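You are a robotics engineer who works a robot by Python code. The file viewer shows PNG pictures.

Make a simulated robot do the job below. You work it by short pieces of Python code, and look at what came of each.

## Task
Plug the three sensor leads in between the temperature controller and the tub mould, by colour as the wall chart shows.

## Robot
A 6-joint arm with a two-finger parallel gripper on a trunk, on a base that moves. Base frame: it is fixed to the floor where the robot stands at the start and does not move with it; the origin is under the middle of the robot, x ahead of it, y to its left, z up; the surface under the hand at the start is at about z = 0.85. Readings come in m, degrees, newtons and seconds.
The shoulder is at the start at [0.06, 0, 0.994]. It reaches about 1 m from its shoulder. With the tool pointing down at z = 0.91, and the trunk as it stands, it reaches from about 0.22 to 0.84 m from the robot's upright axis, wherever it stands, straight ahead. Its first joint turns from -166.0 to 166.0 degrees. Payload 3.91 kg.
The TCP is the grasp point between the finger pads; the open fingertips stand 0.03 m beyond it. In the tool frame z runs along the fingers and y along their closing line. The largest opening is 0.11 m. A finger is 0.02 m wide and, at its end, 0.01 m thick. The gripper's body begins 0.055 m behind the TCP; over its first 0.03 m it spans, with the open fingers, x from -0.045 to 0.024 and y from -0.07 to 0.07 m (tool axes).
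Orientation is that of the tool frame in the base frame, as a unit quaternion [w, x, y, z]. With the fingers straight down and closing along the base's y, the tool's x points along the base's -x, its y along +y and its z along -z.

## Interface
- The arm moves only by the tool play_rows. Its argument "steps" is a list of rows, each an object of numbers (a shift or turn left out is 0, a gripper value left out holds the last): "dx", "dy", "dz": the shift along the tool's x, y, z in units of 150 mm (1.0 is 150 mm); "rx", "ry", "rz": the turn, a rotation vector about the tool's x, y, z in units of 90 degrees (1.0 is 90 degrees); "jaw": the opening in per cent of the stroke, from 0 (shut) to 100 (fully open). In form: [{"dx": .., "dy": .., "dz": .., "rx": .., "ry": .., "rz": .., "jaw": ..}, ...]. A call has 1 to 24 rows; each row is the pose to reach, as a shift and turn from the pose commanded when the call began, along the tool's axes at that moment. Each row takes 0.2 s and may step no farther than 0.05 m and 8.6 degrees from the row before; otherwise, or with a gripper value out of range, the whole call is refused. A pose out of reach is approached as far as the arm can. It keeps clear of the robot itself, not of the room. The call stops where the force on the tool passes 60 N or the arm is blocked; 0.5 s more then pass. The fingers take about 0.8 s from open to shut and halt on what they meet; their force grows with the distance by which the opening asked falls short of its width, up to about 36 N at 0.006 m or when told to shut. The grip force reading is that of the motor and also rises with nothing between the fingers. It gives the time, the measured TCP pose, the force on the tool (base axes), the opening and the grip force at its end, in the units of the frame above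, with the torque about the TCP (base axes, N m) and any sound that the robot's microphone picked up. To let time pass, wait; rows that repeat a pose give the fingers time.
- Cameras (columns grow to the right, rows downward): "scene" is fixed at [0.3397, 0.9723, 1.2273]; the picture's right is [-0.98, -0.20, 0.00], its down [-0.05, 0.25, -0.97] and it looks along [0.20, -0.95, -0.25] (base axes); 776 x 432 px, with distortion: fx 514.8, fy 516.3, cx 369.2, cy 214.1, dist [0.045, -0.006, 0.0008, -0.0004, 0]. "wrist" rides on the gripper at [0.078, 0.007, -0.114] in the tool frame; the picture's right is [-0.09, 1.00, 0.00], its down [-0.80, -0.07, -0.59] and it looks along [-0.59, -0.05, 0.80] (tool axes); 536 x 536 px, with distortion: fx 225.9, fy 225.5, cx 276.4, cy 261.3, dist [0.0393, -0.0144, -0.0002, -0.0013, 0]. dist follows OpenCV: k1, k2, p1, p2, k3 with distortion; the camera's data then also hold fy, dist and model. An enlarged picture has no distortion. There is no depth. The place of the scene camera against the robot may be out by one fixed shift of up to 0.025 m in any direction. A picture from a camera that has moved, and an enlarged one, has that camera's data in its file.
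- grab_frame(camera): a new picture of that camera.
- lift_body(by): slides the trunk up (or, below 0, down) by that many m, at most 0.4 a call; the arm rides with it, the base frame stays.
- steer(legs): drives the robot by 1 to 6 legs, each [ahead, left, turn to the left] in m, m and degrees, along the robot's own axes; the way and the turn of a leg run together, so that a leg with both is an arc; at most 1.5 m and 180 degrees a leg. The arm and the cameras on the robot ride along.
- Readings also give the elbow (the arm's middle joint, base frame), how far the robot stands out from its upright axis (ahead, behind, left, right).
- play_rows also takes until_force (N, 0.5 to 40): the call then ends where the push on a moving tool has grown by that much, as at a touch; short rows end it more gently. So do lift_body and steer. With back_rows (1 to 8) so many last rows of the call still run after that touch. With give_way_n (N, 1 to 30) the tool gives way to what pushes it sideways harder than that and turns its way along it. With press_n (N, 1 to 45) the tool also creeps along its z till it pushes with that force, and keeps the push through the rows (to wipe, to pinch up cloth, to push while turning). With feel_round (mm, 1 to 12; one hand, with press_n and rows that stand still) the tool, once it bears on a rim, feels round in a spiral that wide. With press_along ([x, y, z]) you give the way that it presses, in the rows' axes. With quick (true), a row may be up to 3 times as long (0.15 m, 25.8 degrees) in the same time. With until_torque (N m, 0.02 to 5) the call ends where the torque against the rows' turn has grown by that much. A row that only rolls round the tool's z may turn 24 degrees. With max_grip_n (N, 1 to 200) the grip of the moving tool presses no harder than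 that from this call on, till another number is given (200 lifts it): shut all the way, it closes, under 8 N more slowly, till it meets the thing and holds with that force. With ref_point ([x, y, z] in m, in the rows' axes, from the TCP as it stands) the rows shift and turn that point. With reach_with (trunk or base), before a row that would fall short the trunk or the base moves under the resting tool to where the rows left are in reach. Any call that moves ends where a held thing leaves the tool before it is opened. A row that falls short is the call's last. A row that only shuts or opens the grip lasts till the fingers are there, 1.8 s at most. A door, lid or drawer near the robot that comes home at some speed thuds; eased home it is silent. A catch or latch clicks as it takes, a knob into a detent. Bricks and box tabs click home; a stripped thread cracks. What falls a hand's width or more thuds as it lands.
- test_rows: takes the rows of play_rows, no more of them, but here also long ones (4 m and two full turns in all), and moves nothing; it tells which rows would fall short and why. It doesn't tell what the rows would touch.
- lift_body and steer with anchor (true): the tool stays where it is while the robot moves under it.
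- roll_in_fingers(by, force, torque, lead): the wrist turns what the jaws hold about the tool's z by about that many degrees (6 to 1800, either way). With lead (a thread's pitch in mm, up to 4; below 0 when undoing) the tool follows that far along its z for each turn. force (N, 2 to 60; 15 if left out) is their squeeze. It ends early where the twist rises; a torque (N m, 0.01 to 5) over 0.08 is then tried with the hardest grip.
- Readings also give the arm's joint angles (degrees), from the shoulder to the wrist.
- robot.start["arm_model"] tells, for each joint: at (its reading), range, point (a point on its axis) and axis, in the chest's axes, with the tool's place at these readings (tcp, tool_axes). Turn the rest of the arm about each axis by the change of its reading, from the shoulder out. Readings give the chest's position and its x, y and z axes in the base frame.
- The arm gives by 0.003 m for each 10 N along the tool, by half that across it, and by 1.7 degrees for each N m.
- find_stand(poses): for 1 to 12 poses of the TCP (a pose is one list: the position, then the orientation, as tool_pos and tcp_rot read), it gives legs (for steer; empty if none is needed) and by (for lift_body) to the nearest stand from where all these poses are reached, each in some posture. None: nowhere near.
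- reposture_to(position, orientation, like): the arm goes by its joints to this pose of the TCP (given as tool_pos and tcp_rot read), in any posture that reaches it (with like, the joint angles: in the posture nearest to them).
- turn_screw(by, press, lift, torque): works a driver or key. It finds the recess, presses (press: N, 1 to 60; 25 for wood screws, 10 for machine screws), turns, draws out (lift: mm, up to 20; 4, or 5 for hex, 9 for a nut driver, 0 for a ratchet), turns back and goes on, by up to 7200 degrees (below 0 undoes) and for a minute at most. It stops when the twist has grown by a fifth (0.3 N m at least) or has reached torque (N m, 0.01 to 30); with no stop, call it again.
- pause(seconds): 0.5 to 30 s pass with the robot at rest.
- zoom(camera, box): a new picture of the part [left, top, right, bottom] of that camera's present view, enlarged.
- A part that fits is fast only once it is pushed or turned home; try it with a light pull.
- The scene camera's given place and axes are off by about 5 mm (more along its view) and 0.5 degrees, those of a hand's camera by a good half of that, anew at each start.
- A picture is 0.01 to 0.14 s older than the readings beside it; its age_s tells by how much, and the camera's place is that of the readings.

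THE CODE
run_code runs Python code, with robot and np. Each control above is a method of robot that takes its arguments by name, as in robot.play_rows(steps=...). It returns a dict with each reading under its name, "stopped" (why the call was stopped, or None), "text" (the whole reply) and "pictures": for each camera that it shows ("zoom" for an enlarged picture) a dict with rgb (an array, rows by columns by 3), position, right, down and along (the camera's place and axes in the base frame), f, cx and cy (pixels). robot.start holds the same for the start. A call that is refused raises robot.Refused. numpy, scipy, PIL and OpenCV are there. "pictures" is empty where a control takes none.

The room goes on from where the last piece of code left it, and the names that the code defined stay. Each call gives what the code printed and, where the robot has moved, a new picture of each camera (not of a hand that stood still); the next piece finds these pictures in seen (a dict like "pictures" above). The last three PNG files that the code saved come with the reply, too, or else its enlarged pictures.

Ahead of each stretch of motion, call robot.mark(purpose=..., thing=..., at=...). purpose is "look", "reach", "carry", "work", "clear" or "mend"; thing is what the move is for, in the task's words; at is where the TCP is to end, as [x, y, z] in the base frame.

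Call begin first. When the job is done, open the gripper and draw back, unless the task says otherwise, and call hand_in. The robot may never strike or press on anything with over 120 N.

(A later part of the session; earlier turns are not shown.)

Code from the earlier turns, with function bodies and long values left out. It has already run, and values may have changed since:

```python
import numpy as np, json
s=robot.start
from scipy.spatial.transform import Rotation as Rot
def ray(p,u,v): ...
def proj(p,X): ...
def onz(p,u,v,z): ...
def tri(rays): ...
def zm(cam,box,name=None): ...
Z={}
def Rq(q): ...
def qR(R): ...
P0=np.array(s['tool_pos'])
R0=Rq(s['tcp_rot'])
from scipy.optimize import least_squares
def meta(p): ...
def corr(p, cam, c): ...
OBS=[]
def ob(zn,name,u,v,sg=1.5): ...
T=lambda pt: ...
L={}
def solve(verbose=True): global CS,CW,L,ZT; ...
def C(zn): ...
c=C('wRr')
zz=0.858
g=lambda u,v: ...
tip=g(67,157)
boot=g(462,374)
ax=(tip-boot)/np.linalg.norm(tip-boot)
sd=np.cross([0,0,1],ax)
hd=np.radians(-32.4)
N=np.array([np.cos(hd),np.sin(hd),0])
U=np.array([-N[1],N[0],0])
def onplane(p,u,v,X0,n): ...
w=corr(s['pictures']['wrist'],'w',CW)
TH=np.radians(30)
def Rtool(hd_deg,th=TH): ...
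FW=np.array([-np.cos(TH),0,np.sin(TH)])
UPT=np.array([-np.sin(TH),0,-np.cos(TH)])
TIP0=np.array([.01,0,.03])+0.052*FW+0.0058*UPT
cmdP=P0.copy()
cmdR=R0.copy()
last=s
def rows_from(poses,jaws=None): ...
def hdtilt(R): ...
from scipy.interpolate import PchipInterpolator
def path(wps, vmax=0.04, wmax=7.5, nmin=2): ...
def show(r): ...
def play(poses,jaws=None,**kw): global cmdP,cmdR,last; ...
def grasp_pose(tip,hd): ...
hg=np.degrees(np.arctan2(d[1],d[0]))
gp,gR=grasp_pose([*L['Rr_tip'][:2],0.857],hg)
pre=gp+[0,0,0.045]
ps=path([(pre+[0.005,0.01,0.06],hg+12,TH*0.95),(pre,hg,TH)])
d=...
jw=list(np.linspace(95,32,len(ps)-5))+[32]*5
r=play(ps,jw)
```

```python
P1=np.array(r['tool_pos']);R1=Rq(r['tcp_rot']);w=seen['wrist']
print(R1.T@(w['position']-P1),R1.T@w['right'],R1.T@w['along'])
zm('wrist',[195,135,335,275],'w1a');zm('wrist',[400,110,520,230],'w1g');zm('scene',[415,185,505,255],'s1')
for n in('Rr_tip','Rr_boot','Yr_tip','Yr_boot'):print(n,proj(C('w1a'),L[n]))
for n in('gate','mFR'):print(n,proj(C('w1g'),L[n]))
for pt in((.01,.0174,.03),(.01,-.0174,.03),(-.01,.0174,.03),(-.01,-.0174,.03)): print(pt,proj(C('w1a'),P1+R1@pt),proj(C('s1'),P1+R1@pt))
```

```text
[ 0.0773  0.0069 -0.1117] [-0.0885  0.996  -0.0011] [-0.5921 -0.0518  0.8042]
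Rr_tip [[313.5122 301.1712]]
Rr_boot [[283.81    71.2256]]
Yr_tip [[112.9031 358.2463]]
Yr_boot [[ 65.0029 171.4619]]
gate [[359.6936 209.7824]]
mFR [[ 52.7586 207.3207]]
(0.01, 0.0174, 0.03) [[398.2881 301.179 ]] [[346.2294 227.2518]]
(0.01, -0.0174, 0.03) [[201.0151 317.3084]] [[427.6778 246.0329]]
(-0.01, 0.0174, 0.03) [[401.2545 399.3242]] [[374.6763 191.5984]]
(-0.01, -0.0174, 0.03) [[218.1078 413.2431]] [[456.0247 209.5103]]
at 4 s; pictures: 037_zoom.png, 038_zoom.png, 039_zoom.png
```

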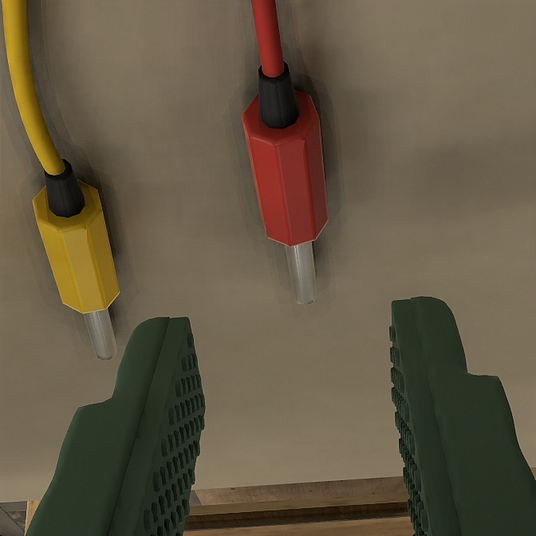

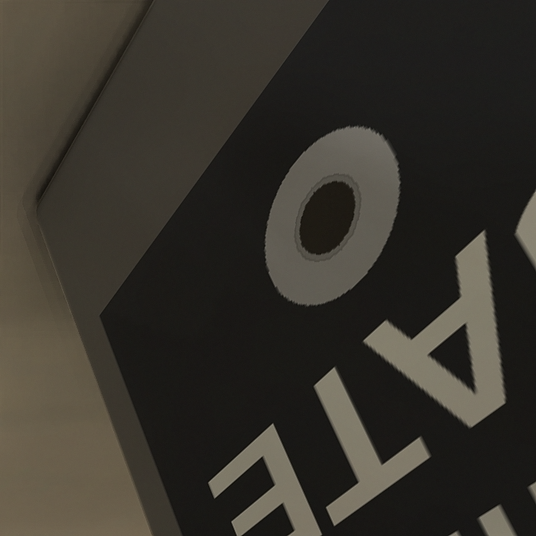

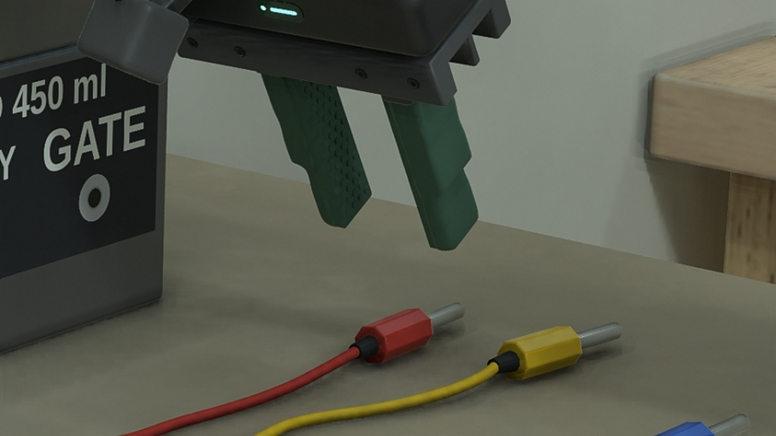

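```python
print('cam in cmd frame',cmdR.T@(seen['wrist']['position']-cmdP))
def camM(p):
    M=np.array([p['right'],p['down'],p['along']]).T
    U_,_,Vt=np.linalg.svd(M);return U_@Vt
MN=camM(dict(right=[-0.0874,0.9962,0],down=[-0.8006,-0.0693,-0.5952],along=[-0.5930,-0.0516,0.8036]));mN=np.array([0.0778,0.0072,-0.1135])
ST=[dict(cam=meta(s['pictures']['wrist']),P=P0,R=R0,cP=P0,cR=R0)]
def station():
    w=robot.grab_frame(camera='wrist')['pictures']['wrist']
    ST.append(dict(cam=meta(w),P=np.array(last['tool_pos']),R=Rq(last['tcp_rot']),cP=cmdP.copy(),cR=cmdR.copy()));return len(ST)-1
k=station()
O2=[]
for m,cam,n,u,v,sg,zn in OBS:
    if not isinstance(n,str): n=R0.T@(n-P0)
    O2.append((m,cam,n,u,v,sg,zn,0))
def ob(zn,name,u,v,sg=1.5): O2.append((meta(Z[zn]),zn[0],name if isinstance(name,str) else np.array(name,float),u,v,sg,zn,len(ST)-1))
ob('w1a','Rr_boot',273,71,3);ob('w1a','Rr_tip',306.5,301,4);ob('w1a','Yr_boot',57,169,3);ob('w1a','Yr_tip',107,357,4)
ob('w1g','gate',328,217.5,2);ob('w1g','mFR',37,205,6)
ob('w1a',(.01,.0174,.03),391,298,5);ob('w1a',(.01,-.0174,.03),190,316,5)
ob('s1',(.01,.0174,.03),345,230,3);ob('s1',(-.01,.0174,.03),372,194,3);ob('s1',(.01,-.0274,.03),451,254,4);ob('s1',(-.01,-.0274,.03),479,219,4)
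ob('s1','gate',94.5,197.5,1);ob('s1','Rr_boot',354,351,3);ob('s1','Yr_boot',492,368,3)
def unpack(x,ns):
    return x[:6],x[6:12],x[12:18],x[18],x[19],x[20:20+6*ns].reshape(ns,6)
def toolpose(k,cw,mt,dk):
    q=corr(ST[k]['cam'],'w',cw+dk);Mc=camM(q)
    Mm=MN@Rot.from_rotvec(mt[3:]).as_matrix()
    R=Mc@Mm.T;return q['position']-R@(mN+mt[:3]),R
XS=None
def solve(verbose=True,pr=None):
    global L,CS,CW,ZT,MT,DK,SD
    names=sorted({o[2] for o in O2 if isinstance(o[2],str)});ns=len(ST)
    x0=[CS,CW,np.zeros(6),[0.85,0.007],np.zeros(6*ns)]
    for n in names:
        rs=[ray(o[0],o[3],o[4]) for o in O2 if isinstance(o[2],str) and o[2]==n]
        x0.append(L[n] if n in L else (tri(rs)[0] if len(rs)>1 else onz([o[0] for o in O2 if isinstance(o[2],str) and o[2]==n][0],*[o[3:5] for o in O2 if isinstance(o[2],str) and o[2]==n][0],0.857)))
    x0=np.concatenate(x0);o0=20+6*ns
    def f(x,det=False):
        cs,cw,mt,zt,r,dk=unpack(x,ns);P={n:x[o0+3*i:o0+3*i+3] for i,n in enumerate(names)}
        res=[];TP=[toolpose(k,cw,mt,dk[k]) for k in range(ns)];cache={}
        for m,cam,n,u,v,sg,zn,k in O2:
            X=P[n] if isinstance(n,str) else TP[k][0]+TP[k][1]@n
            if (zn,k) not in cache: cache[zn,k]=corr(m,cam,cs if cam=='s' else cw+dk[k])
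            e=(proj(cache[zn,k],X)[0]-(u,v))
            if det and np.abs(e).max()>2*sg: print('  res',zn,n,e)
            res+=list(e/sg)
        for k in range(ns):
            res+=list(dk[k,:3]/0.0005)+list(dk[k,3:]/0.001)
            res+=list((TP[k][0]-ST[k]['P'])/0.001)+list(Rot.from_matrix(ST[k]['R'].T@TP[k][1]).as_rotvec()/0.002)
        res+=list(cs[:3]/0.015)+list(cs[3:]/0.008)+list(cw[:3]/0.003)+list(cw[3:]/0.005)
        res+=[(zt-0.85)/0.01,(r-0.007)/0.0003]
        for n in names:
            if 'tip' in n or 'boot' in n: res.append((P[n][2]-zt-r)/0.0004)
            if n in('mFL','mFR','cFR','cFL'): res.append((P[n][2]-zt)/0.0015)
        res+=list((P['core']+P['gate']-2*P['cav'])/0.0002)+[(P['core'][2]-P['gate'][2])/0.0002]
        res+=list((P['c1']+P['c3']-2*P['c2'])/0.0002)+list((P['c2']+P['c4']-2*P['c3'])/0.0002)+[(P['c1'][2]-P['c4'][2])/0.0002]
        return np.array(res)
    r=least_squares(f,x0,x_scale=0.001,loss='soft_l1',f_scale=2,max_nfev=15)
    x=r.x;CS,CW,MT,ZT,rr,DK=unpack(x,ns)
    L={n:x[o0+3*i:o0+3*i+3] for i,n in enumerate(names)}
    sd=np.sqrt(np.diag(np.linalg.inv(r.jac.T@r.jac)))
    if verbose:
        f(x,True)
        print('cost',round(r.cost,1),'scene',CS,'wrist',CW,'mount',MT,'table',round(ZT,4),round(rr,4),round(sd[18],4))
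        for i,n in enumerate(names):
            if pr is None or n in pr: print(n,L[n],sd[o0+3*i:o0+3*i+3])
        for k in range(max(0,ns-3),ns):
            p,R=toolpose(k,CW,MT,DK[k]);print('st',k,'tool',p,'-read',(p-ST[k]['P'])*1e3,'-cmd',(p-ST[k]['cP'])*1e3,np.degrees(Rot.from_matrix(ST[k]['cR'].T@R).as_rotvec()))
solve()
```

```text
cam in cmd frame [ 0.0781  0.007  -0.113 ]
cost 9.7 scene [ 0.0084 -0.0076 -0.0098 -0.0063  0.0008 -0.0005] wrist [ 0.0018  0.0005 -0.0001 -0.0021  0.0007 -0.0004] mount [-0.0011  0.0023  0.0005 -0.0021  0.001   0.0004] table 0.8506 0.007 0.0012
Bl_boot [0.6151 0.4332 0.8575] [0.0022 0.0027 0.0012]
Bl_tip [0.6555 0.491  0.8576] [0.0025 0.003  0.0012]
Br_boot [ 0.2889 -0.0449  0.8577] [0.001  0.0013 0.0012]
Br_tip [ 0.2487 -0.1056  0.8576] [0.0012 0.0034 0.0012]
Rl_boot [0.6764 0.3385 0.8576] [0.0021 0.0025 0.0012]
Rl_tip [0.714  0.3984 0.8576] [0.0023 0.0027 0.0012]
Rr_boot [ 0.3821 -0.1546  0.8575] [0.0007 0.0009 0.0011]
Rr_tip [ 0.3454 -0.2141  0.8576] [0.0009 0.0012 0.0012]
Yl_boot [0.7068 0.2916 0.8575] [0.0021 0.0024 0.0012]
Yl_tip [0.752  0.3451 0.8576] [0.0023 0.0027 0.0012]
Yr_boot [ 0.3333 -0.1462  0.8575] [0.0008 0.0008 0.0011]
Yr_tip [ 0.2878 -0.1999  0.8576] [0.0009 0.0011 0.0012]
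c1 [0.7441 0.2195 0.8994] [0.0021 0.0026 0.0011]
c2 [0.7143 0.1732 0.8994] [0.0018 0.0021 0.0011]
c3 [0.6846 0.127  0.8994] [0.0015 0.0017 0.0011]
c4 [0.6549 0.0808 0.8994] [0.0013 0.0015 0.0011]
cFL [0.7642 0.2494 0.8506] [0.0034 0.0049 0.0019]
cFR [0.6364 0.0493 0.8505] [0.0017 0.0018 0.0016]
cav [ 0.5219 -0.128   0.8995] [0.0007 0.0009 0.0011]
core [ 0.5622 -0.0645  0.8995] [0.0009 0.0011 0.0011]
gate [ 0.4817 -0.1915  0.8995] [0.0007 0.001  0.0011]
mFL [ 0.5865 -0.0282  0.8511] [0.0015 0.0021 0.0015]
mFR [ 0.4593 -0.2285  0.8504] [0.001  0.0019 0.0016]
st 0 tool [ 0.4461 -0.0649  1.1607] -read [-0.6242  0.8108  0.9126] -cmd [-0.6242  0.8108  0.9126] [ 0.0317 -0.0362 -0.0437]
st 1 tool [ 0.3766 -0.1632  0.9271] -read [-0.5578  0.1054 -0.7521] -cmd [-0.1755  1.3715 -0.0328] [0.0304 0.039  0.2369]
at 4 s; pictures: none, as the robot has not moved
```

```python
def cur_true():
    w=robot.grab_frame(camera='wrist')['pictures']['wrist']
    q=corr(w,'w',CW);Mm=MN@Rot.from_rotvec(MT[3:]).as_matrix();R=camM(q)@Mm.T
    return q['position']-R@(mN+MT[:3]),R
pt,Rt=cur_true();OFF=pt-cmdP;print(OFF)
d=L['Rr_tip']-L['Rr_boot'];hg=np.degrees(np.arctan2(d[1],d[0]))
gp,gR=grasp_pose([*L['Rr_tip'][:2],0.8573],hg);gp=gp-OFF
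robot.mark(purpose='reach',thing='red sensor lead, plug at the mould end',at=[float(v) for v in gp])
ps=path([(gp,hg,TH)],vmax=0.02)
r=play(ps,[32]*len(ps))
if not r['stopped'] and abs(r['force'][2])<4:
    r=play([(cmdP,cmdR)],[0])
zm('wrist',[215,165,335,285],'w2');zm('scene',[425,205,495,255],'s2')
```

```text
[-0.0005  0.0014 -0.0003]
{'stopped': None, 'time_s': 6.0, 'tool_pos': [0.3758, -0.1651, 0.8825], 'force': [-0.1, -0.2, -0.7], 'ft_torque': [0.01, 0.0, 0.02], 'opening': 0.0347, 'finger_force': 0.0, 'joint angles': [3.7, 34.4, 0.0, 114.9, -34.5, 51.2, 144.9]} []
   off cmd mm [-0.6482  0.7682 -0.3041] deg [ 0.0936 -0.0035  0.2424]
{'stopped': None, 'time_s': 6.8, 'tool_pos': [0.3759, -0.1643, 0.882], 'force': [-0.4, 0.5, 0.2], 'ft_torque': [0.02, -0.02, 0.0], 'opening': 0.0134, 'finger_force': 36.4, 'joint angles': [3.6, 34.3, 0.0, 115.0, -34.4, 51.3, 144.9]} []
   off cmd mm [-0.5482  1.5682 -0.8041] deg [-0.0289 -0.043   0.1715]
at 7 s; pictures: scene, wrist, 044_zoom.png, 045_zoom.png
```

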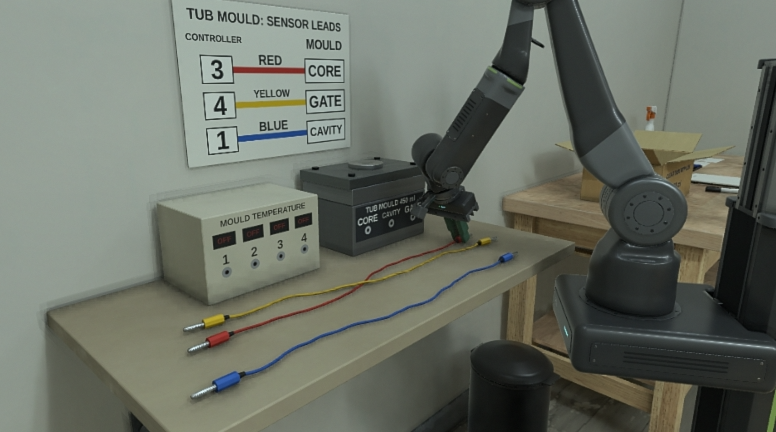

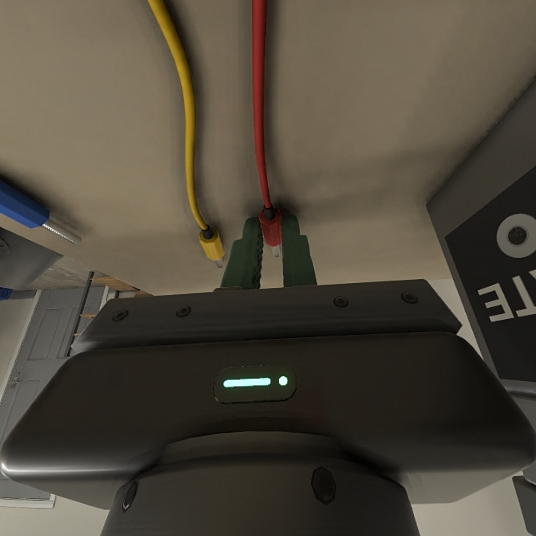

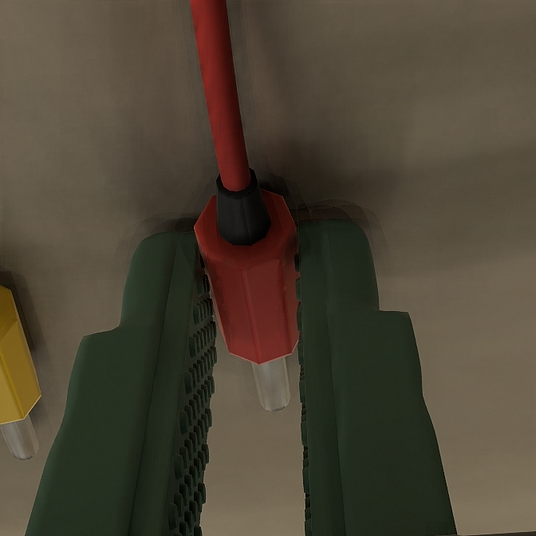

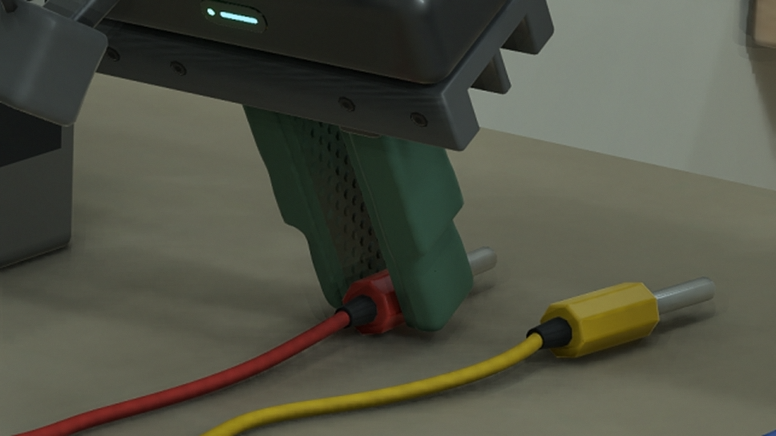

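```python
k=station()
zm('wrist',[470,180,536,290],'w2g')
pt,Rt=cur_true()
for nm,a,b in(('tip',('w2',274,407),('s2',494,257)),('boot',('w2',237,180),('s2',343,317))):
    X,e=tri([ray(C(a[0]),*a[1:]),ray(C(b[0]),*b[1:])]);print(nm,X,e,Rt.T@(X-pt))
print('nominal tip',TIP0,proj(C('w2'),pt+Rt@TIP0),'boot',TIP0-0.07*FW,proj(C('w2'),pt+Rt@(TIP0-0.07*FW)))
ob('s2','Yr_boot',534,339,4);ob('s2','Yr_tip',712,287,5)
OFF=pt-cmdP
HN=-32.4
tp,tR=grasp_pose(L['core']-0.012*N,HN);tp=tp-OFF
print(tp,tp@N,cmdP@N)
mid1=cmdP+np.array([0,0,0.045])+0.015*U
mid2=tp-0.02*N-0.05*U+[0,0,0.012]
ps=path([(mid1,hg+8,TH),(mid2,HN-12,TH),(tp,HN,TH)],vmax=0.03,wmax=7)
for p,R in ps: 
    t=p+R@TIP0;print(np.round([t@N,t@U,t[2],max((p+R@np.array([x,y,-.055]))@N for x in(-.045,.024) for y in(-.056,.056))],3),end=';')
robot.mark(purpose='carry',thing='red sensor lead to the CORE socket of the mould',at=[float(v) for v in tp])
r=play(ps)
zm('wrist',[225,190,325,290],'w3');zm('scene',[335,200,405,250],'s3')
```

```text
tip [ 0.344  -0.2149  0.8584] [0.0006209810442325041, 0.0006209810442327451] [-0.0396 -0.0004  0.0524]
boot [ 0.3816 -0.1546  0.8576] [9.167516934503712e-05, 9.167516934512262e-05] [ 0.0223 -0.0002  0.0175]
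nominal tip [-0.0379  0.      0.051 ] [[275.6004 400.9951]] boot [0.0227 0.     0.016 ] [[237.6108 182.8168]]
[ 0.503  -0.029   0.9234] 0.4402631514133454 0.4067223726132306
[0.409 0.007 0.871 0.463];[0.413 0.015 0.898 0.464];[0.42  0.027 0.904 0.464];[0.427 0.039 0.906 0.464];[0.433 0.051 0.907 0.463];[0.44  0.064 0.908 0.461];[0.445 0.077 0.909 0.459];[0.451 0.091 0.909 0.457];[0.457 0.106 0.91  0.454];[0.462 0.123 0.91  0.451];[0.467 0.141 0.91  0.448];[0.472 0.161 0.91  0.445];[0.478 0.184 0.91  0.443];[0.487 0.213 0.906 0.446];[0.495 0.234 0.901 0.45 ];[0.499 0.245 0.898 0.452];{'stopped': None, 'time_s': 10.4, 'tool_pos': [0.5047, -0.0273, 0.923], 'force': [0.0, -0.7, 0.3], 'ft_torque': [0.0, -0.01, 0.03], 'opening': 0.0134, 'finger_force': 35.6, 'joint angles': [-8.9, 27.3, 0.0, 119.5, -64.0, 21.4, 99.8]} []
   off cmd mm [ 1.6853  1.7277 -0.4488] deg [0.0734 0.1667 0.172 ]
at 11 s; pictures: scene, wrist, 048_zoom.png, 051_zoom.png, 052_zoom.png
```

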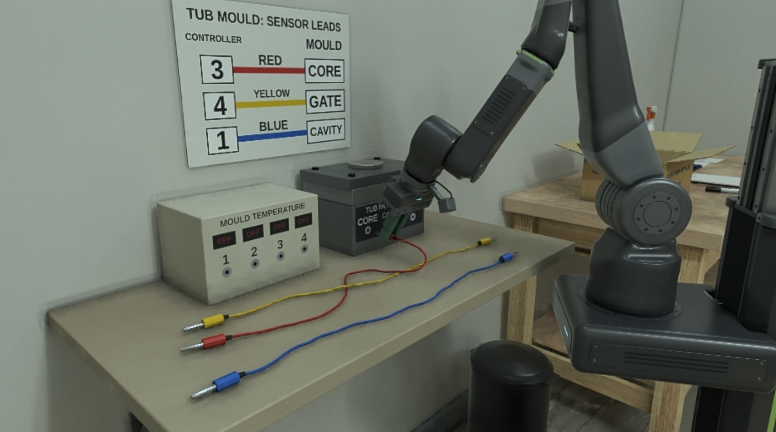

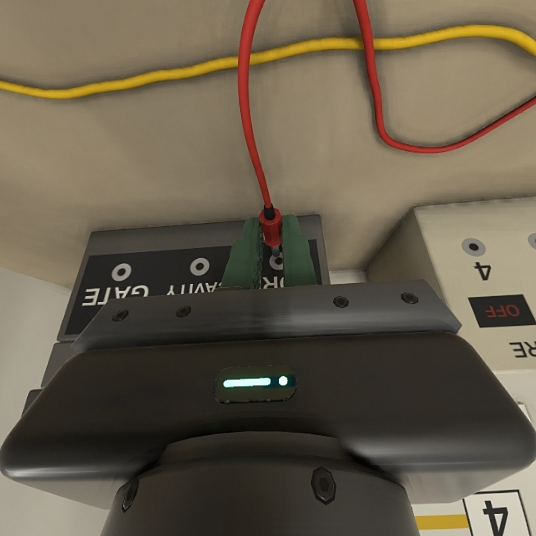

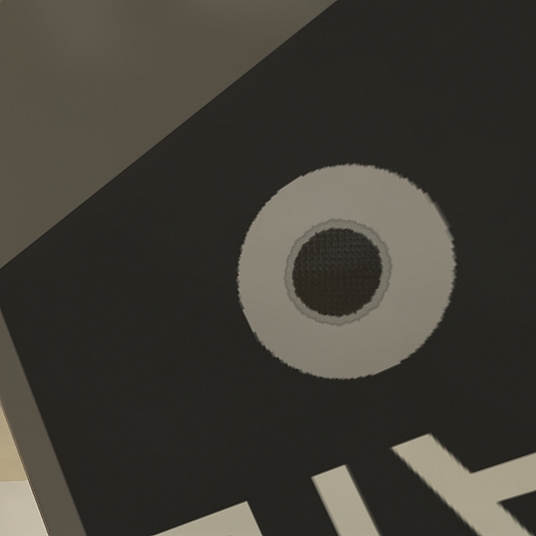

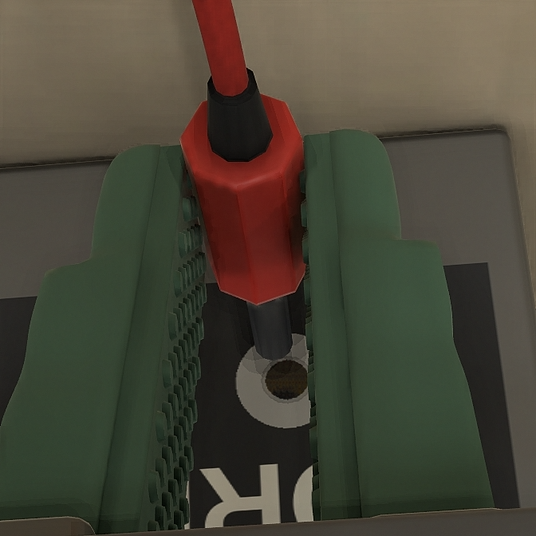

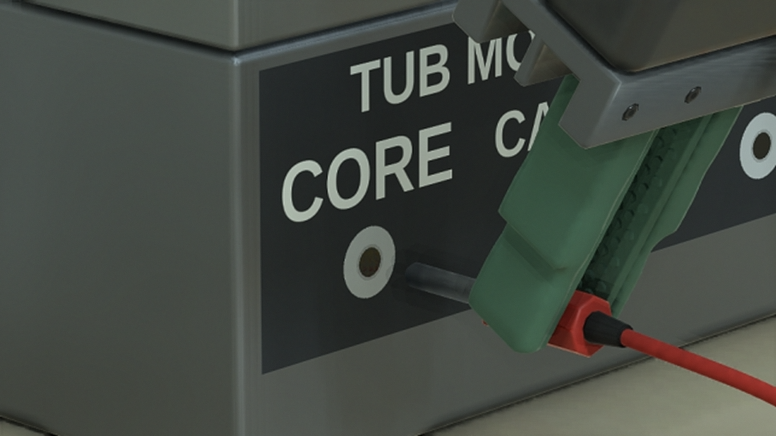

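```python
ob('w2g','gate',338,272,3)
k=station()
zm('wrist',[100,225,220,310],'w3g');zm('wrist',[445,205,536,290],'w3c')
print(proj(C('w3g'),L['gate']),proj(C('w3g'),L['cav']),proj(C('w3c'),L['c4']),proj(C('w3'),L['core']))
```

```text
[[100.3845 293.4827]] [[448.733  267.5185]] [[178.1568 265.2886]] [[293.4166 382.7596]]
at 11 s; pictures: 055_zoom.png, 056_zoom.png
```

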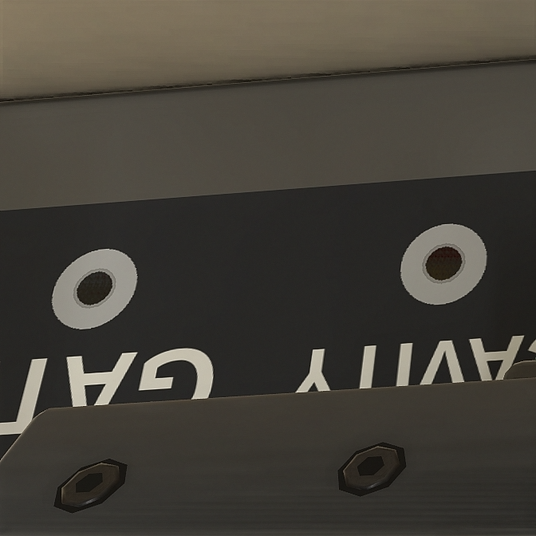

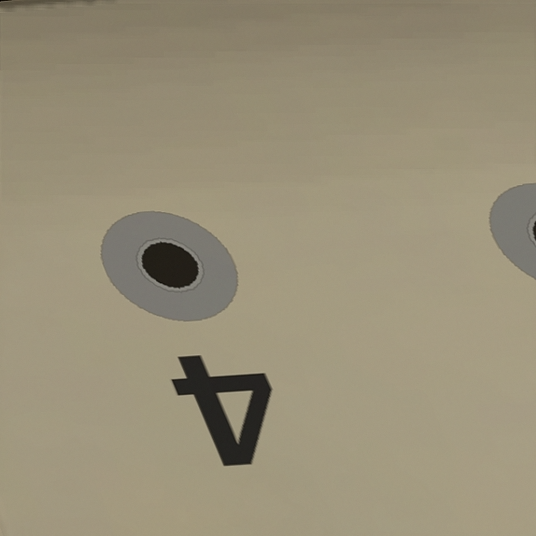

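```python
ob('w3g','gate',94.5,288.5,1);ob('w3g','cav',443.5,263.5,1);ob('w3c','c4',170,264.5,1.5);ob('w3','core',286,379,1.5);ob('s3','core',369.5,262,1.5)
solve(pr=('core','cav','gate','c1','c3','c4','Yr_tip','Yr_boot'))
for a,b in(('gate','core'),('c4','c1')):
    d=L[b]-L[a];print(a,b,np.linalg.norm(d),np.degrees(np.arctan2(d[1],d[0]))-90)
def CK(zn,k=None):
    k=len(ST)-1 if k is None else k
    return corr(Z[zn],zn[0],CS if zn[0]=='s' else CW+DK[k])
def inhand(obs,k=None):
    # obs: (zoom name, distance behind tip, u, v, sigma); returns tip, direction in base frame
    k=len(ST)-1 if k is None else k
    p,R=toolpose(k,CW,MT,DK[k])
    def un(x): 
        a=Rot.from_rotvec([0,x[3],0]).as_matrix()@FW+np.array([0,x[4],0]);a/=np.linalg.norm(a)
        return p+R@(TIP0+x[:3]),R@a
    def f(x):
        t,a=un(x);res=[]
        for zn,dd,u,v,sg in obs: res+=list((proj(CK(zn,k),t-dd*a)[0]-(u,v))/sg)
        return np.r_[res,x[:3]/[0.002,0.0007,0.002],x[3]/0.04,x[4]/0.015]
    r=least_squares(f,np.zeros(5),x_scale=0.001);t,a=un(r.x)
    print('in hand mm',r.x[:3]*1e3,'pitch,yaw',np.degrees(r.x[3:]),'res',np.round(r.fun[:-5],1))
    print('heading',np.degrees(np.arctan2(a[1],a[0])),'elev',np.degrees(np.arcsin(a[2])))
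    return t,a
t,a=inhand([('w3',0.070,230,82,3),('w3',0.003,273.5,341,2),('s3',0.003,419,277,3),('s3',0.070,623,338,3)])
e=L['core']-t;print('socket - tip (N,U,z) mm',e@N*1e3,e@U*1e3,e[2]*1e3)
```

```text
cost 17.6 scene [ 0.0075 -0.0092 -0.0103 -0.0068 -0.0003 -0.0009] wrist [ 0.0024 -0.0002  0.0006 -0.0032  0.0002 -0.0023] mount [-0.0009  0.0024  0.0004 -0.003   0.0004 -0.0014] table 0.85 0.007 0.0009
Yr_boot [ 0.3336 -0.1466  0.857 ] [0.0007 0.0008 0.0009]
Yr_tip [ 0.2882 -0.2004  0.857 ] [0.0008 0.0011 0.0009]
c1 [0.7436 0.2192 0.8988] [0.0016 0.0021 0.0008]
c3 [0.6843 0.1266 0.8988] [0.0011 0.0012 0.0008]
c4 [0.6547 0.0803 0.8988] [0.001  0.001  0.0008]
cav [ 0.5222 -0.1282  0.8988] [0.0005 0.0007 0.0007]
core [ 0.5623 -0.0648  0.8988] [0.0006 0.0008 0.0007]
gate [ 0.482  -0.1917  0.8988] [0.0005 0.0008 0.0007]
st 1 tool [ 0.377  -0.1638  0.9265] -read [-0.2292 -0.4882 -1.4236] -cmd [ 0.1532  0.7778 -0.7044] [0.0282 0.0278 0.2328]
st 2 tool [ 0.376  -0.1644  0.8827] -read [ 0.131  -0.0643  0.6621] -cmd [-0.4172  1.5039 -0.142 ] [ 0.1008 -0.0143  0.1429]
st 3 tool [ 0.5028 -0.0279  0.9235] -read [-1.9432 -0.5828  0.4967] -cmd [-0.2579  1.1449  0.0479] [-0.0615  0.1589  0.1841]
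gate core 0.15020409320108857 -32.33808931085397
c4 c1 0.16486462241360178 -32.61649967691378
in hand mm [-0.0768 -0.2508 -0.1217] pitch,yaw [-0.6439 -0.1862] res [ 0.1 -0.   0.  -0.2 -0.8 -0.3  0.6 -0.1]
heading -32.716262328960525 elev 0.48436823198255075
socket - tip (N,U,z) mm 11.800575254299096 1.087673283094186 0.5130035677974876
at 11 s; pictures: none, as the robot has not moved
```

```python
def ins_poses(t,a,S,hN,depth=0.031,step=0.005,k=None):
    n=np.array([np.cos(np.radians(hN)),np.sin(np.radians(hN)),0])
    dR=Rot.align_vectors([n],[a])[0].as_matrix()
    k=len(ST)-1 if k is None else k
    p,R=toolpose(k,CW,MT,DK[k]);off=p-cmdP
    gap=(S-t)@n
    ds=np.linspace(-gap,depth,int(np.ceil((gap+depth)/step))+1)[1:]
    return [(S+n*d+dR@(p-t)-off,dR@cmdR) for d in ds],n
ps,n=ins_poses(t,a,L['core'],-32.4)
robot.mark(purpose='work',thing='push the red plug home in CORE',at=[float(v) for v in ps[-1][0]])
pbefore=cur_true()[0]
r=play(ps,until_force=15)
print(r['text'])
pt,Rt=cur_true();print('went',(pt-pbefore)@N,(pt-pbefore)@U,(pt-pbefore)[2])
zm('wrist',[225,190,325,290],'w4');zm('scene',[335,200,405,250],'s4')
```

```text
{'stopped': None, 'time_s': 12.8, 'tool_pos': [0.5367, -0.0461, 0.9247], 'force': [-6.2, 5.8, 2.4], 'ft_torque': [0.12, 0.1, 0.08], 'opening': 0.0134, 'finger_force': 36.2, 'joint angles': [-6.0, 30.1, 0.0, 113.6, -56.4, 21.1, 88.7]} []
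   off cmd mm [-3.0441  5.3289  0.2465] deg [-0.2151 -0.1035 -0.0715]
time_s: 12.8
tool_pos: [0.5367, -0.0461, 0.9247]
tcp_rot: [0.246, 0.266, 0.929, -0.069]
force: [-6.2, 5.8, 2.4]
ft_torque: [0.12, 0.1, 0.08]
opening: 0.0134
finger_force: 36.2
joint angles: [-6.0, 30.1, 0.0, 113.6, -56.4, 21.1, 88.7]
elbow: [0.2322, 0.0171, 1.392]
joints allow a turn about the tool's z of: [80.0, -260.0]
trunk travel left (down, up): [-0.409, 0.131]
robot x, y, heading: [-0.0007, 0.0025, 0.0]
stands out: [0.565, 0.28, 0.28, 0.28]
chest position: [-0.0001, 0.0014, 0.9933]
chest axes: [[1.0, 0.0001, -0.0001], [-0.0001, 1.0, -0.0007], [0.0001, 0.0007, 1.0]]
went 0.03841797216844649 0.00315862665186692 0.0006109128980223977
at 13 s; pictures: scene, wrist, 060_zoom.png, 061_zoom.png
```

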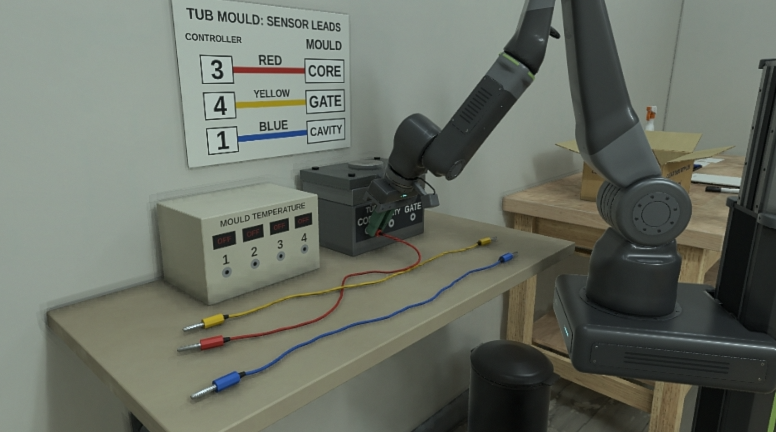

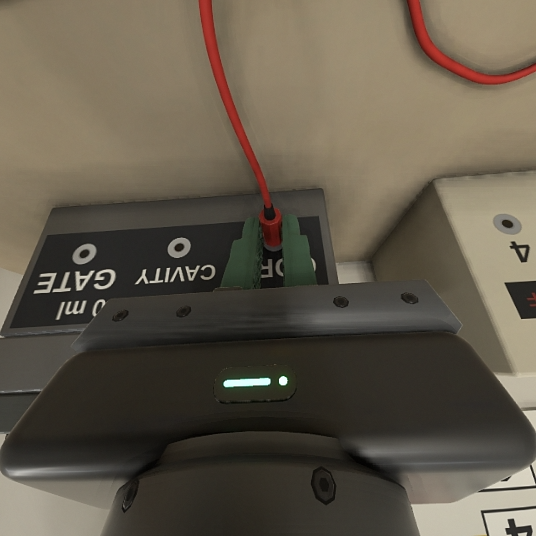

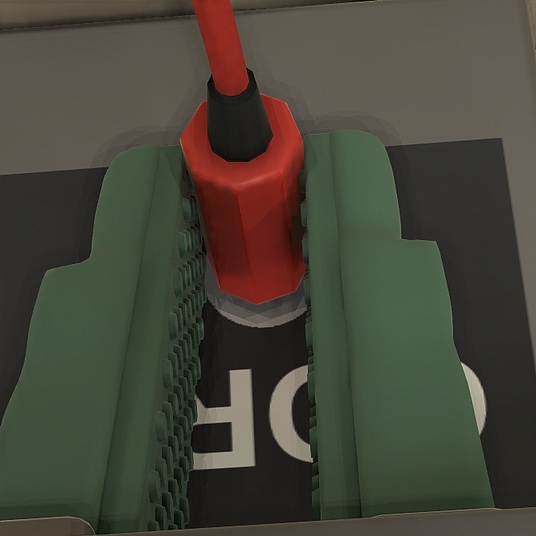

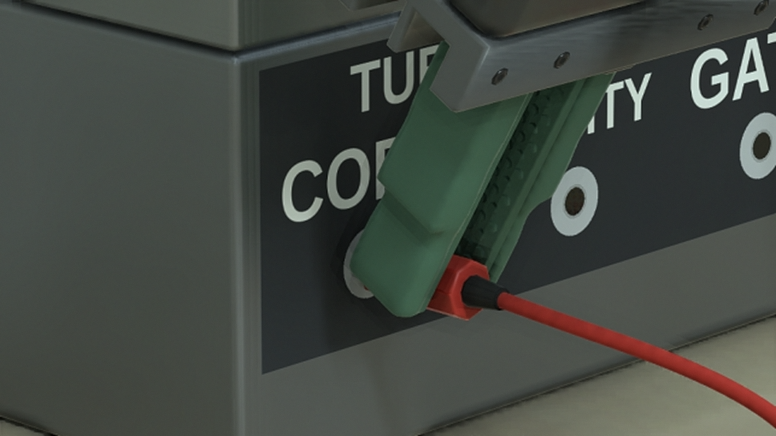

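```python
zm('wrist',[65,215,205,295],'w4g')
pt,Rt=cur_true()
tin=pt+Rt@(TIP0+np.array([-0.0001,-0.00025,-0.0001]))
e=tin-L['core'];print('tip - socket',e@N*1e3,e@U*1e3,e[2]*1e3)
print(proj(C('w4g'),L['gate']),proj(C('w4g'),L['cav']))
for dd in(0.03,0.06,0.07):print(dd,proj(C('s4'),tin-dd*Rt@FW))
```

```text
tip - socket 26.243923945965857 2.2079817762634852 -0.6938046160952505
[[ 63.775  268.9498]] [[424.5012 242.5939]]
0.03 [[375.1951 269.0019]]
0.06 [[466.2474 293.4132]]
0.07 [[497.3581 301.754 ]]
at 13 s; pictures: 063_zoom.png
```

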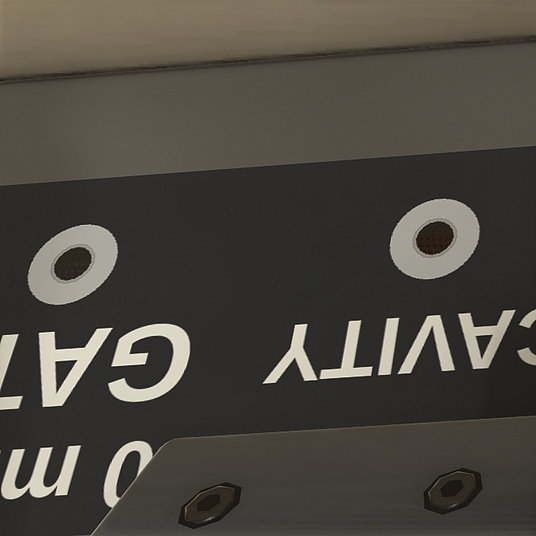

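```python
ps=[(cmdP+N*0.002*i,cmdR) for i in range(1,5)]
robot.mark(purpose='work',thing='push the red plug home in CORE',at=[float(v) for v in ps[-1][0]])
pb=cur_true()[0]
r=play(ps,until_force=10)
print(r['text'])
pt,Rt=cur_true();print('went',(pt-pb)@N,(pt-pb)@U,(pt-pb)[2],'F',np.array(r['force'])@N)
zm('wrist',[225,190,325,290],'w5');zm('scene',[335,200,405,250],'s5');zm('wrist',[65,215,205,295],'w5g')
```

```text
{'stopped': "stopped in row 4: the force on the tool changed by as much as was asked; the commanded pose now lies on the row's line, as far along as the tool got", 'time_s': 14.5, 'tool_pos': [0.5402, -0.0501, 0.9256], 'force': [-3.1, 4.8, 2.0], 'ft_torque': [0.05, 0.01, 0.05], 'opening': 0.0134, 'finger_force': 35.9, 'joint angles': [-5.9, 30.2, 0.0, 112.6, -53.2, 21.5, 85.3]} [('heard', 'snap')]
   off cmd mm [0. 0. 0.] deg [0. 0. 0.]
time_s: 14.5
tool_pos: [0.5402, -0.0501, 0.9256]
tcp_rot: [0.243, 0.266, 0.931, -0.067]
force: [-3.1, 4.8, 2.0]
ft_torque: [0.05, 0.01, 0.05]
opening: 0.0134
finger_force: 35.9
joint angles: [-5.9, 30.2, 0.0, 112.6, -53.2, 21.5, 85.3]
elbow: [0.234, 0.0195, 1.3891]
joints allow a turn about the tool's z of: [80.0, -260.0]
trunk travel left (down, up): [-0.409, 0.131]
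robot x, y, heading: [-0.0004, 0.0023, 0.0]
stands out: [0.568, 0.28, 0.28, 0.28]
chest position: [0.0012, 0.0013, 0.9948]
chest axes: [[1.0, -0.0003, -0.0004], [0.0003, 1.0, -0.0006], [0.0004, 0.0006, 1.0]]
heard: snap
stopped in row 4: the force on the tool changed by as much as was asked; the commanded pose now lies on the row's line, as far along as the tool got
went 0.0037367073191270864 -0.0017028483452607324 0.0008706985321885741 F -5.189385184955431
at 14 s; pictures: scene, wrist, 068_zoom.png, 069_zoom.png, 070_zoom.png
```

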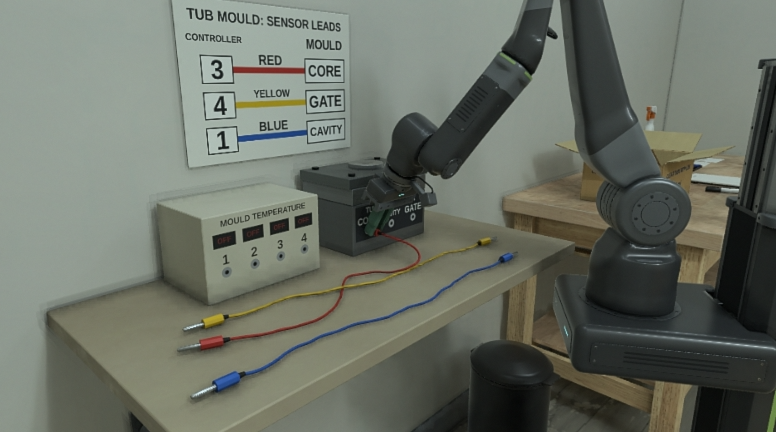

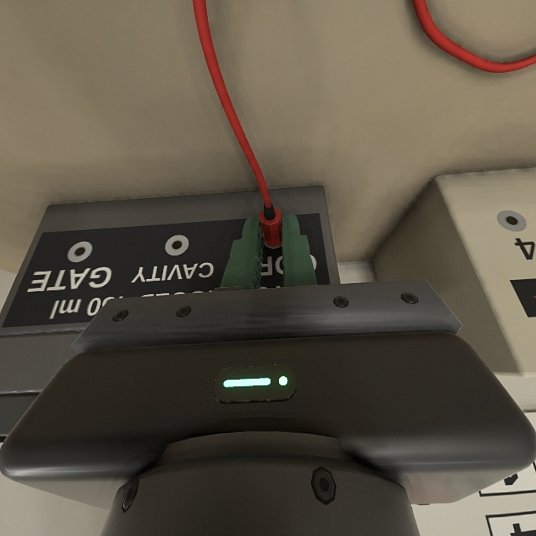

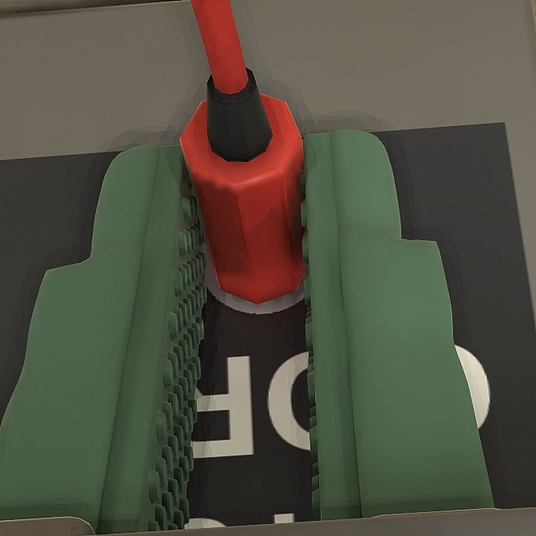

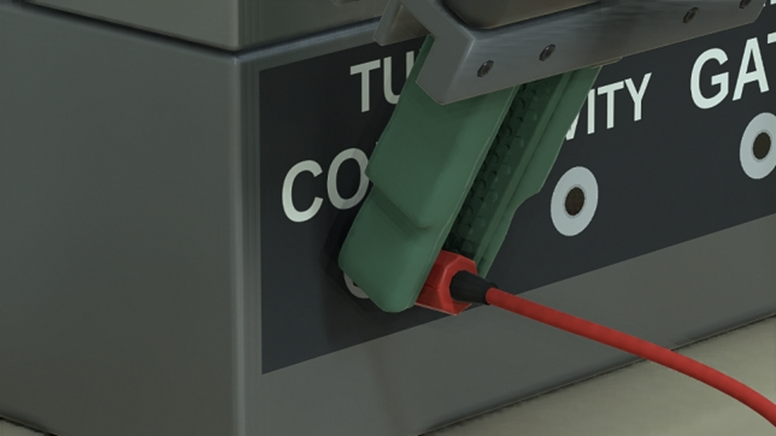

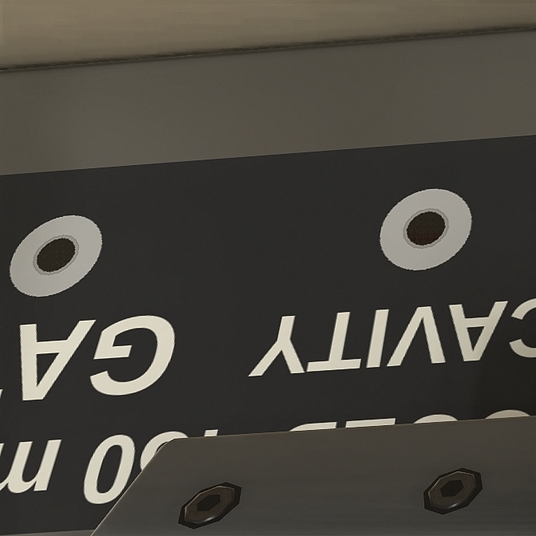

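```python
pt,Rt=cur_true();cmdP=pt-OFF;cmdR=Rt.copy()
ps=[(cmdP-N*0.001*i,cmdR) for i in (1.2,2.4,2.4,2.4)]
robot.mark(purpose='work',thing='light pull to check the red plug in CORE',at=[float(v) for v in ps[-1][0]])
r=play(ps)
p2,Rt=cur_true();print('went',(p2-pt)@N,'F',np.array(r['force'])@N)
zm('wrist',[225,190,325,290],'w6');zm('scene',[335,200,405,250],'s6')
```

```text
{'stopped': None, 'time_s': 15.3, 'tool_pos': [0.54, -0.0499, 0.9251], 'force': [2.0, 2.6, 1.6], 'ft_torque': [0.08, -0.03, 0.13], 'opening': 0.0134, 'finger_force': 36.0, 'joint angles': [-5.6, 30.2, 0.0, 113.4, -56.8, 20.9, 89.0]} []
   off cmd mm [3.204  0.5706 1.8075] deg [-0.1313 -0.7272  0.1677]
went 0.0005757953907665532 F 0.2955061840586388
at 15 s; pictures: scene, wrist, 075_zoom.png, 076_zoom.png
```

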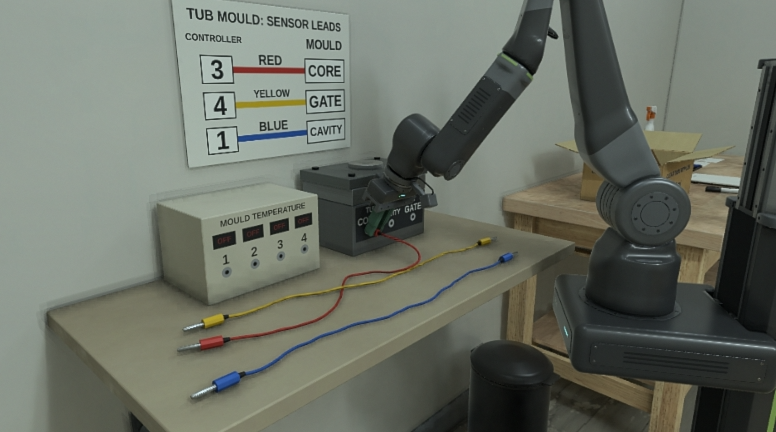

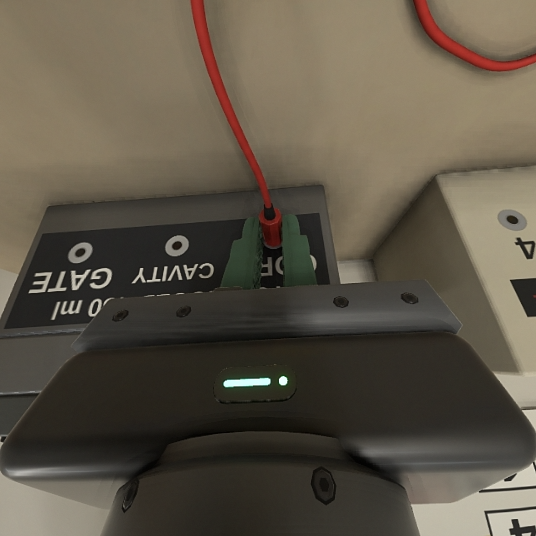

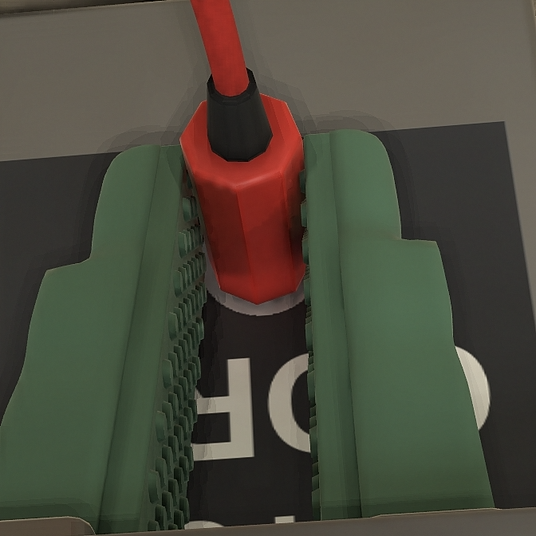

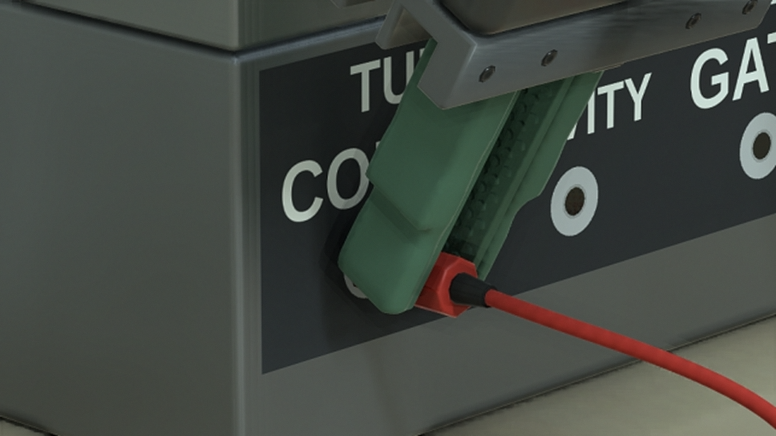

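```python
ps=[(cmdP-N*0.001*i,cmdR) for i in (1.6,1.6,1.6)]
r=play(ps)
print('F',np.array(r['force'])@N)
zm('scene',[335,200,405,250],'s7');zm('scene',[430,220,530,275],'sR2');zm('scene',[170,225,530,410],'sAll')
```

```text
{'stopped': None, 'time_s': 16.0, 'tool_pos': [0.5399, -0.0499, 0.9251], 'force': [4.9, 1.7, -1.6], 'ft_torque': [0.1, -0.03, 0.19], 'opening': 0.0134, 'finger_force': 35.9, 'joint angles': [-5.7, 30.1, 0.0, 113.5, -56.9, 20.8, 89.1]} []
   off cmd mm [ 4.4549 -0.2868  1.8075] deg [-0.1618 -0.8337  0.1753]
F 3.22630128349558
at 16 s; pictures: scene, wrist, 079_zoom.png, 080_zoom.png, 081_zoom.png
```

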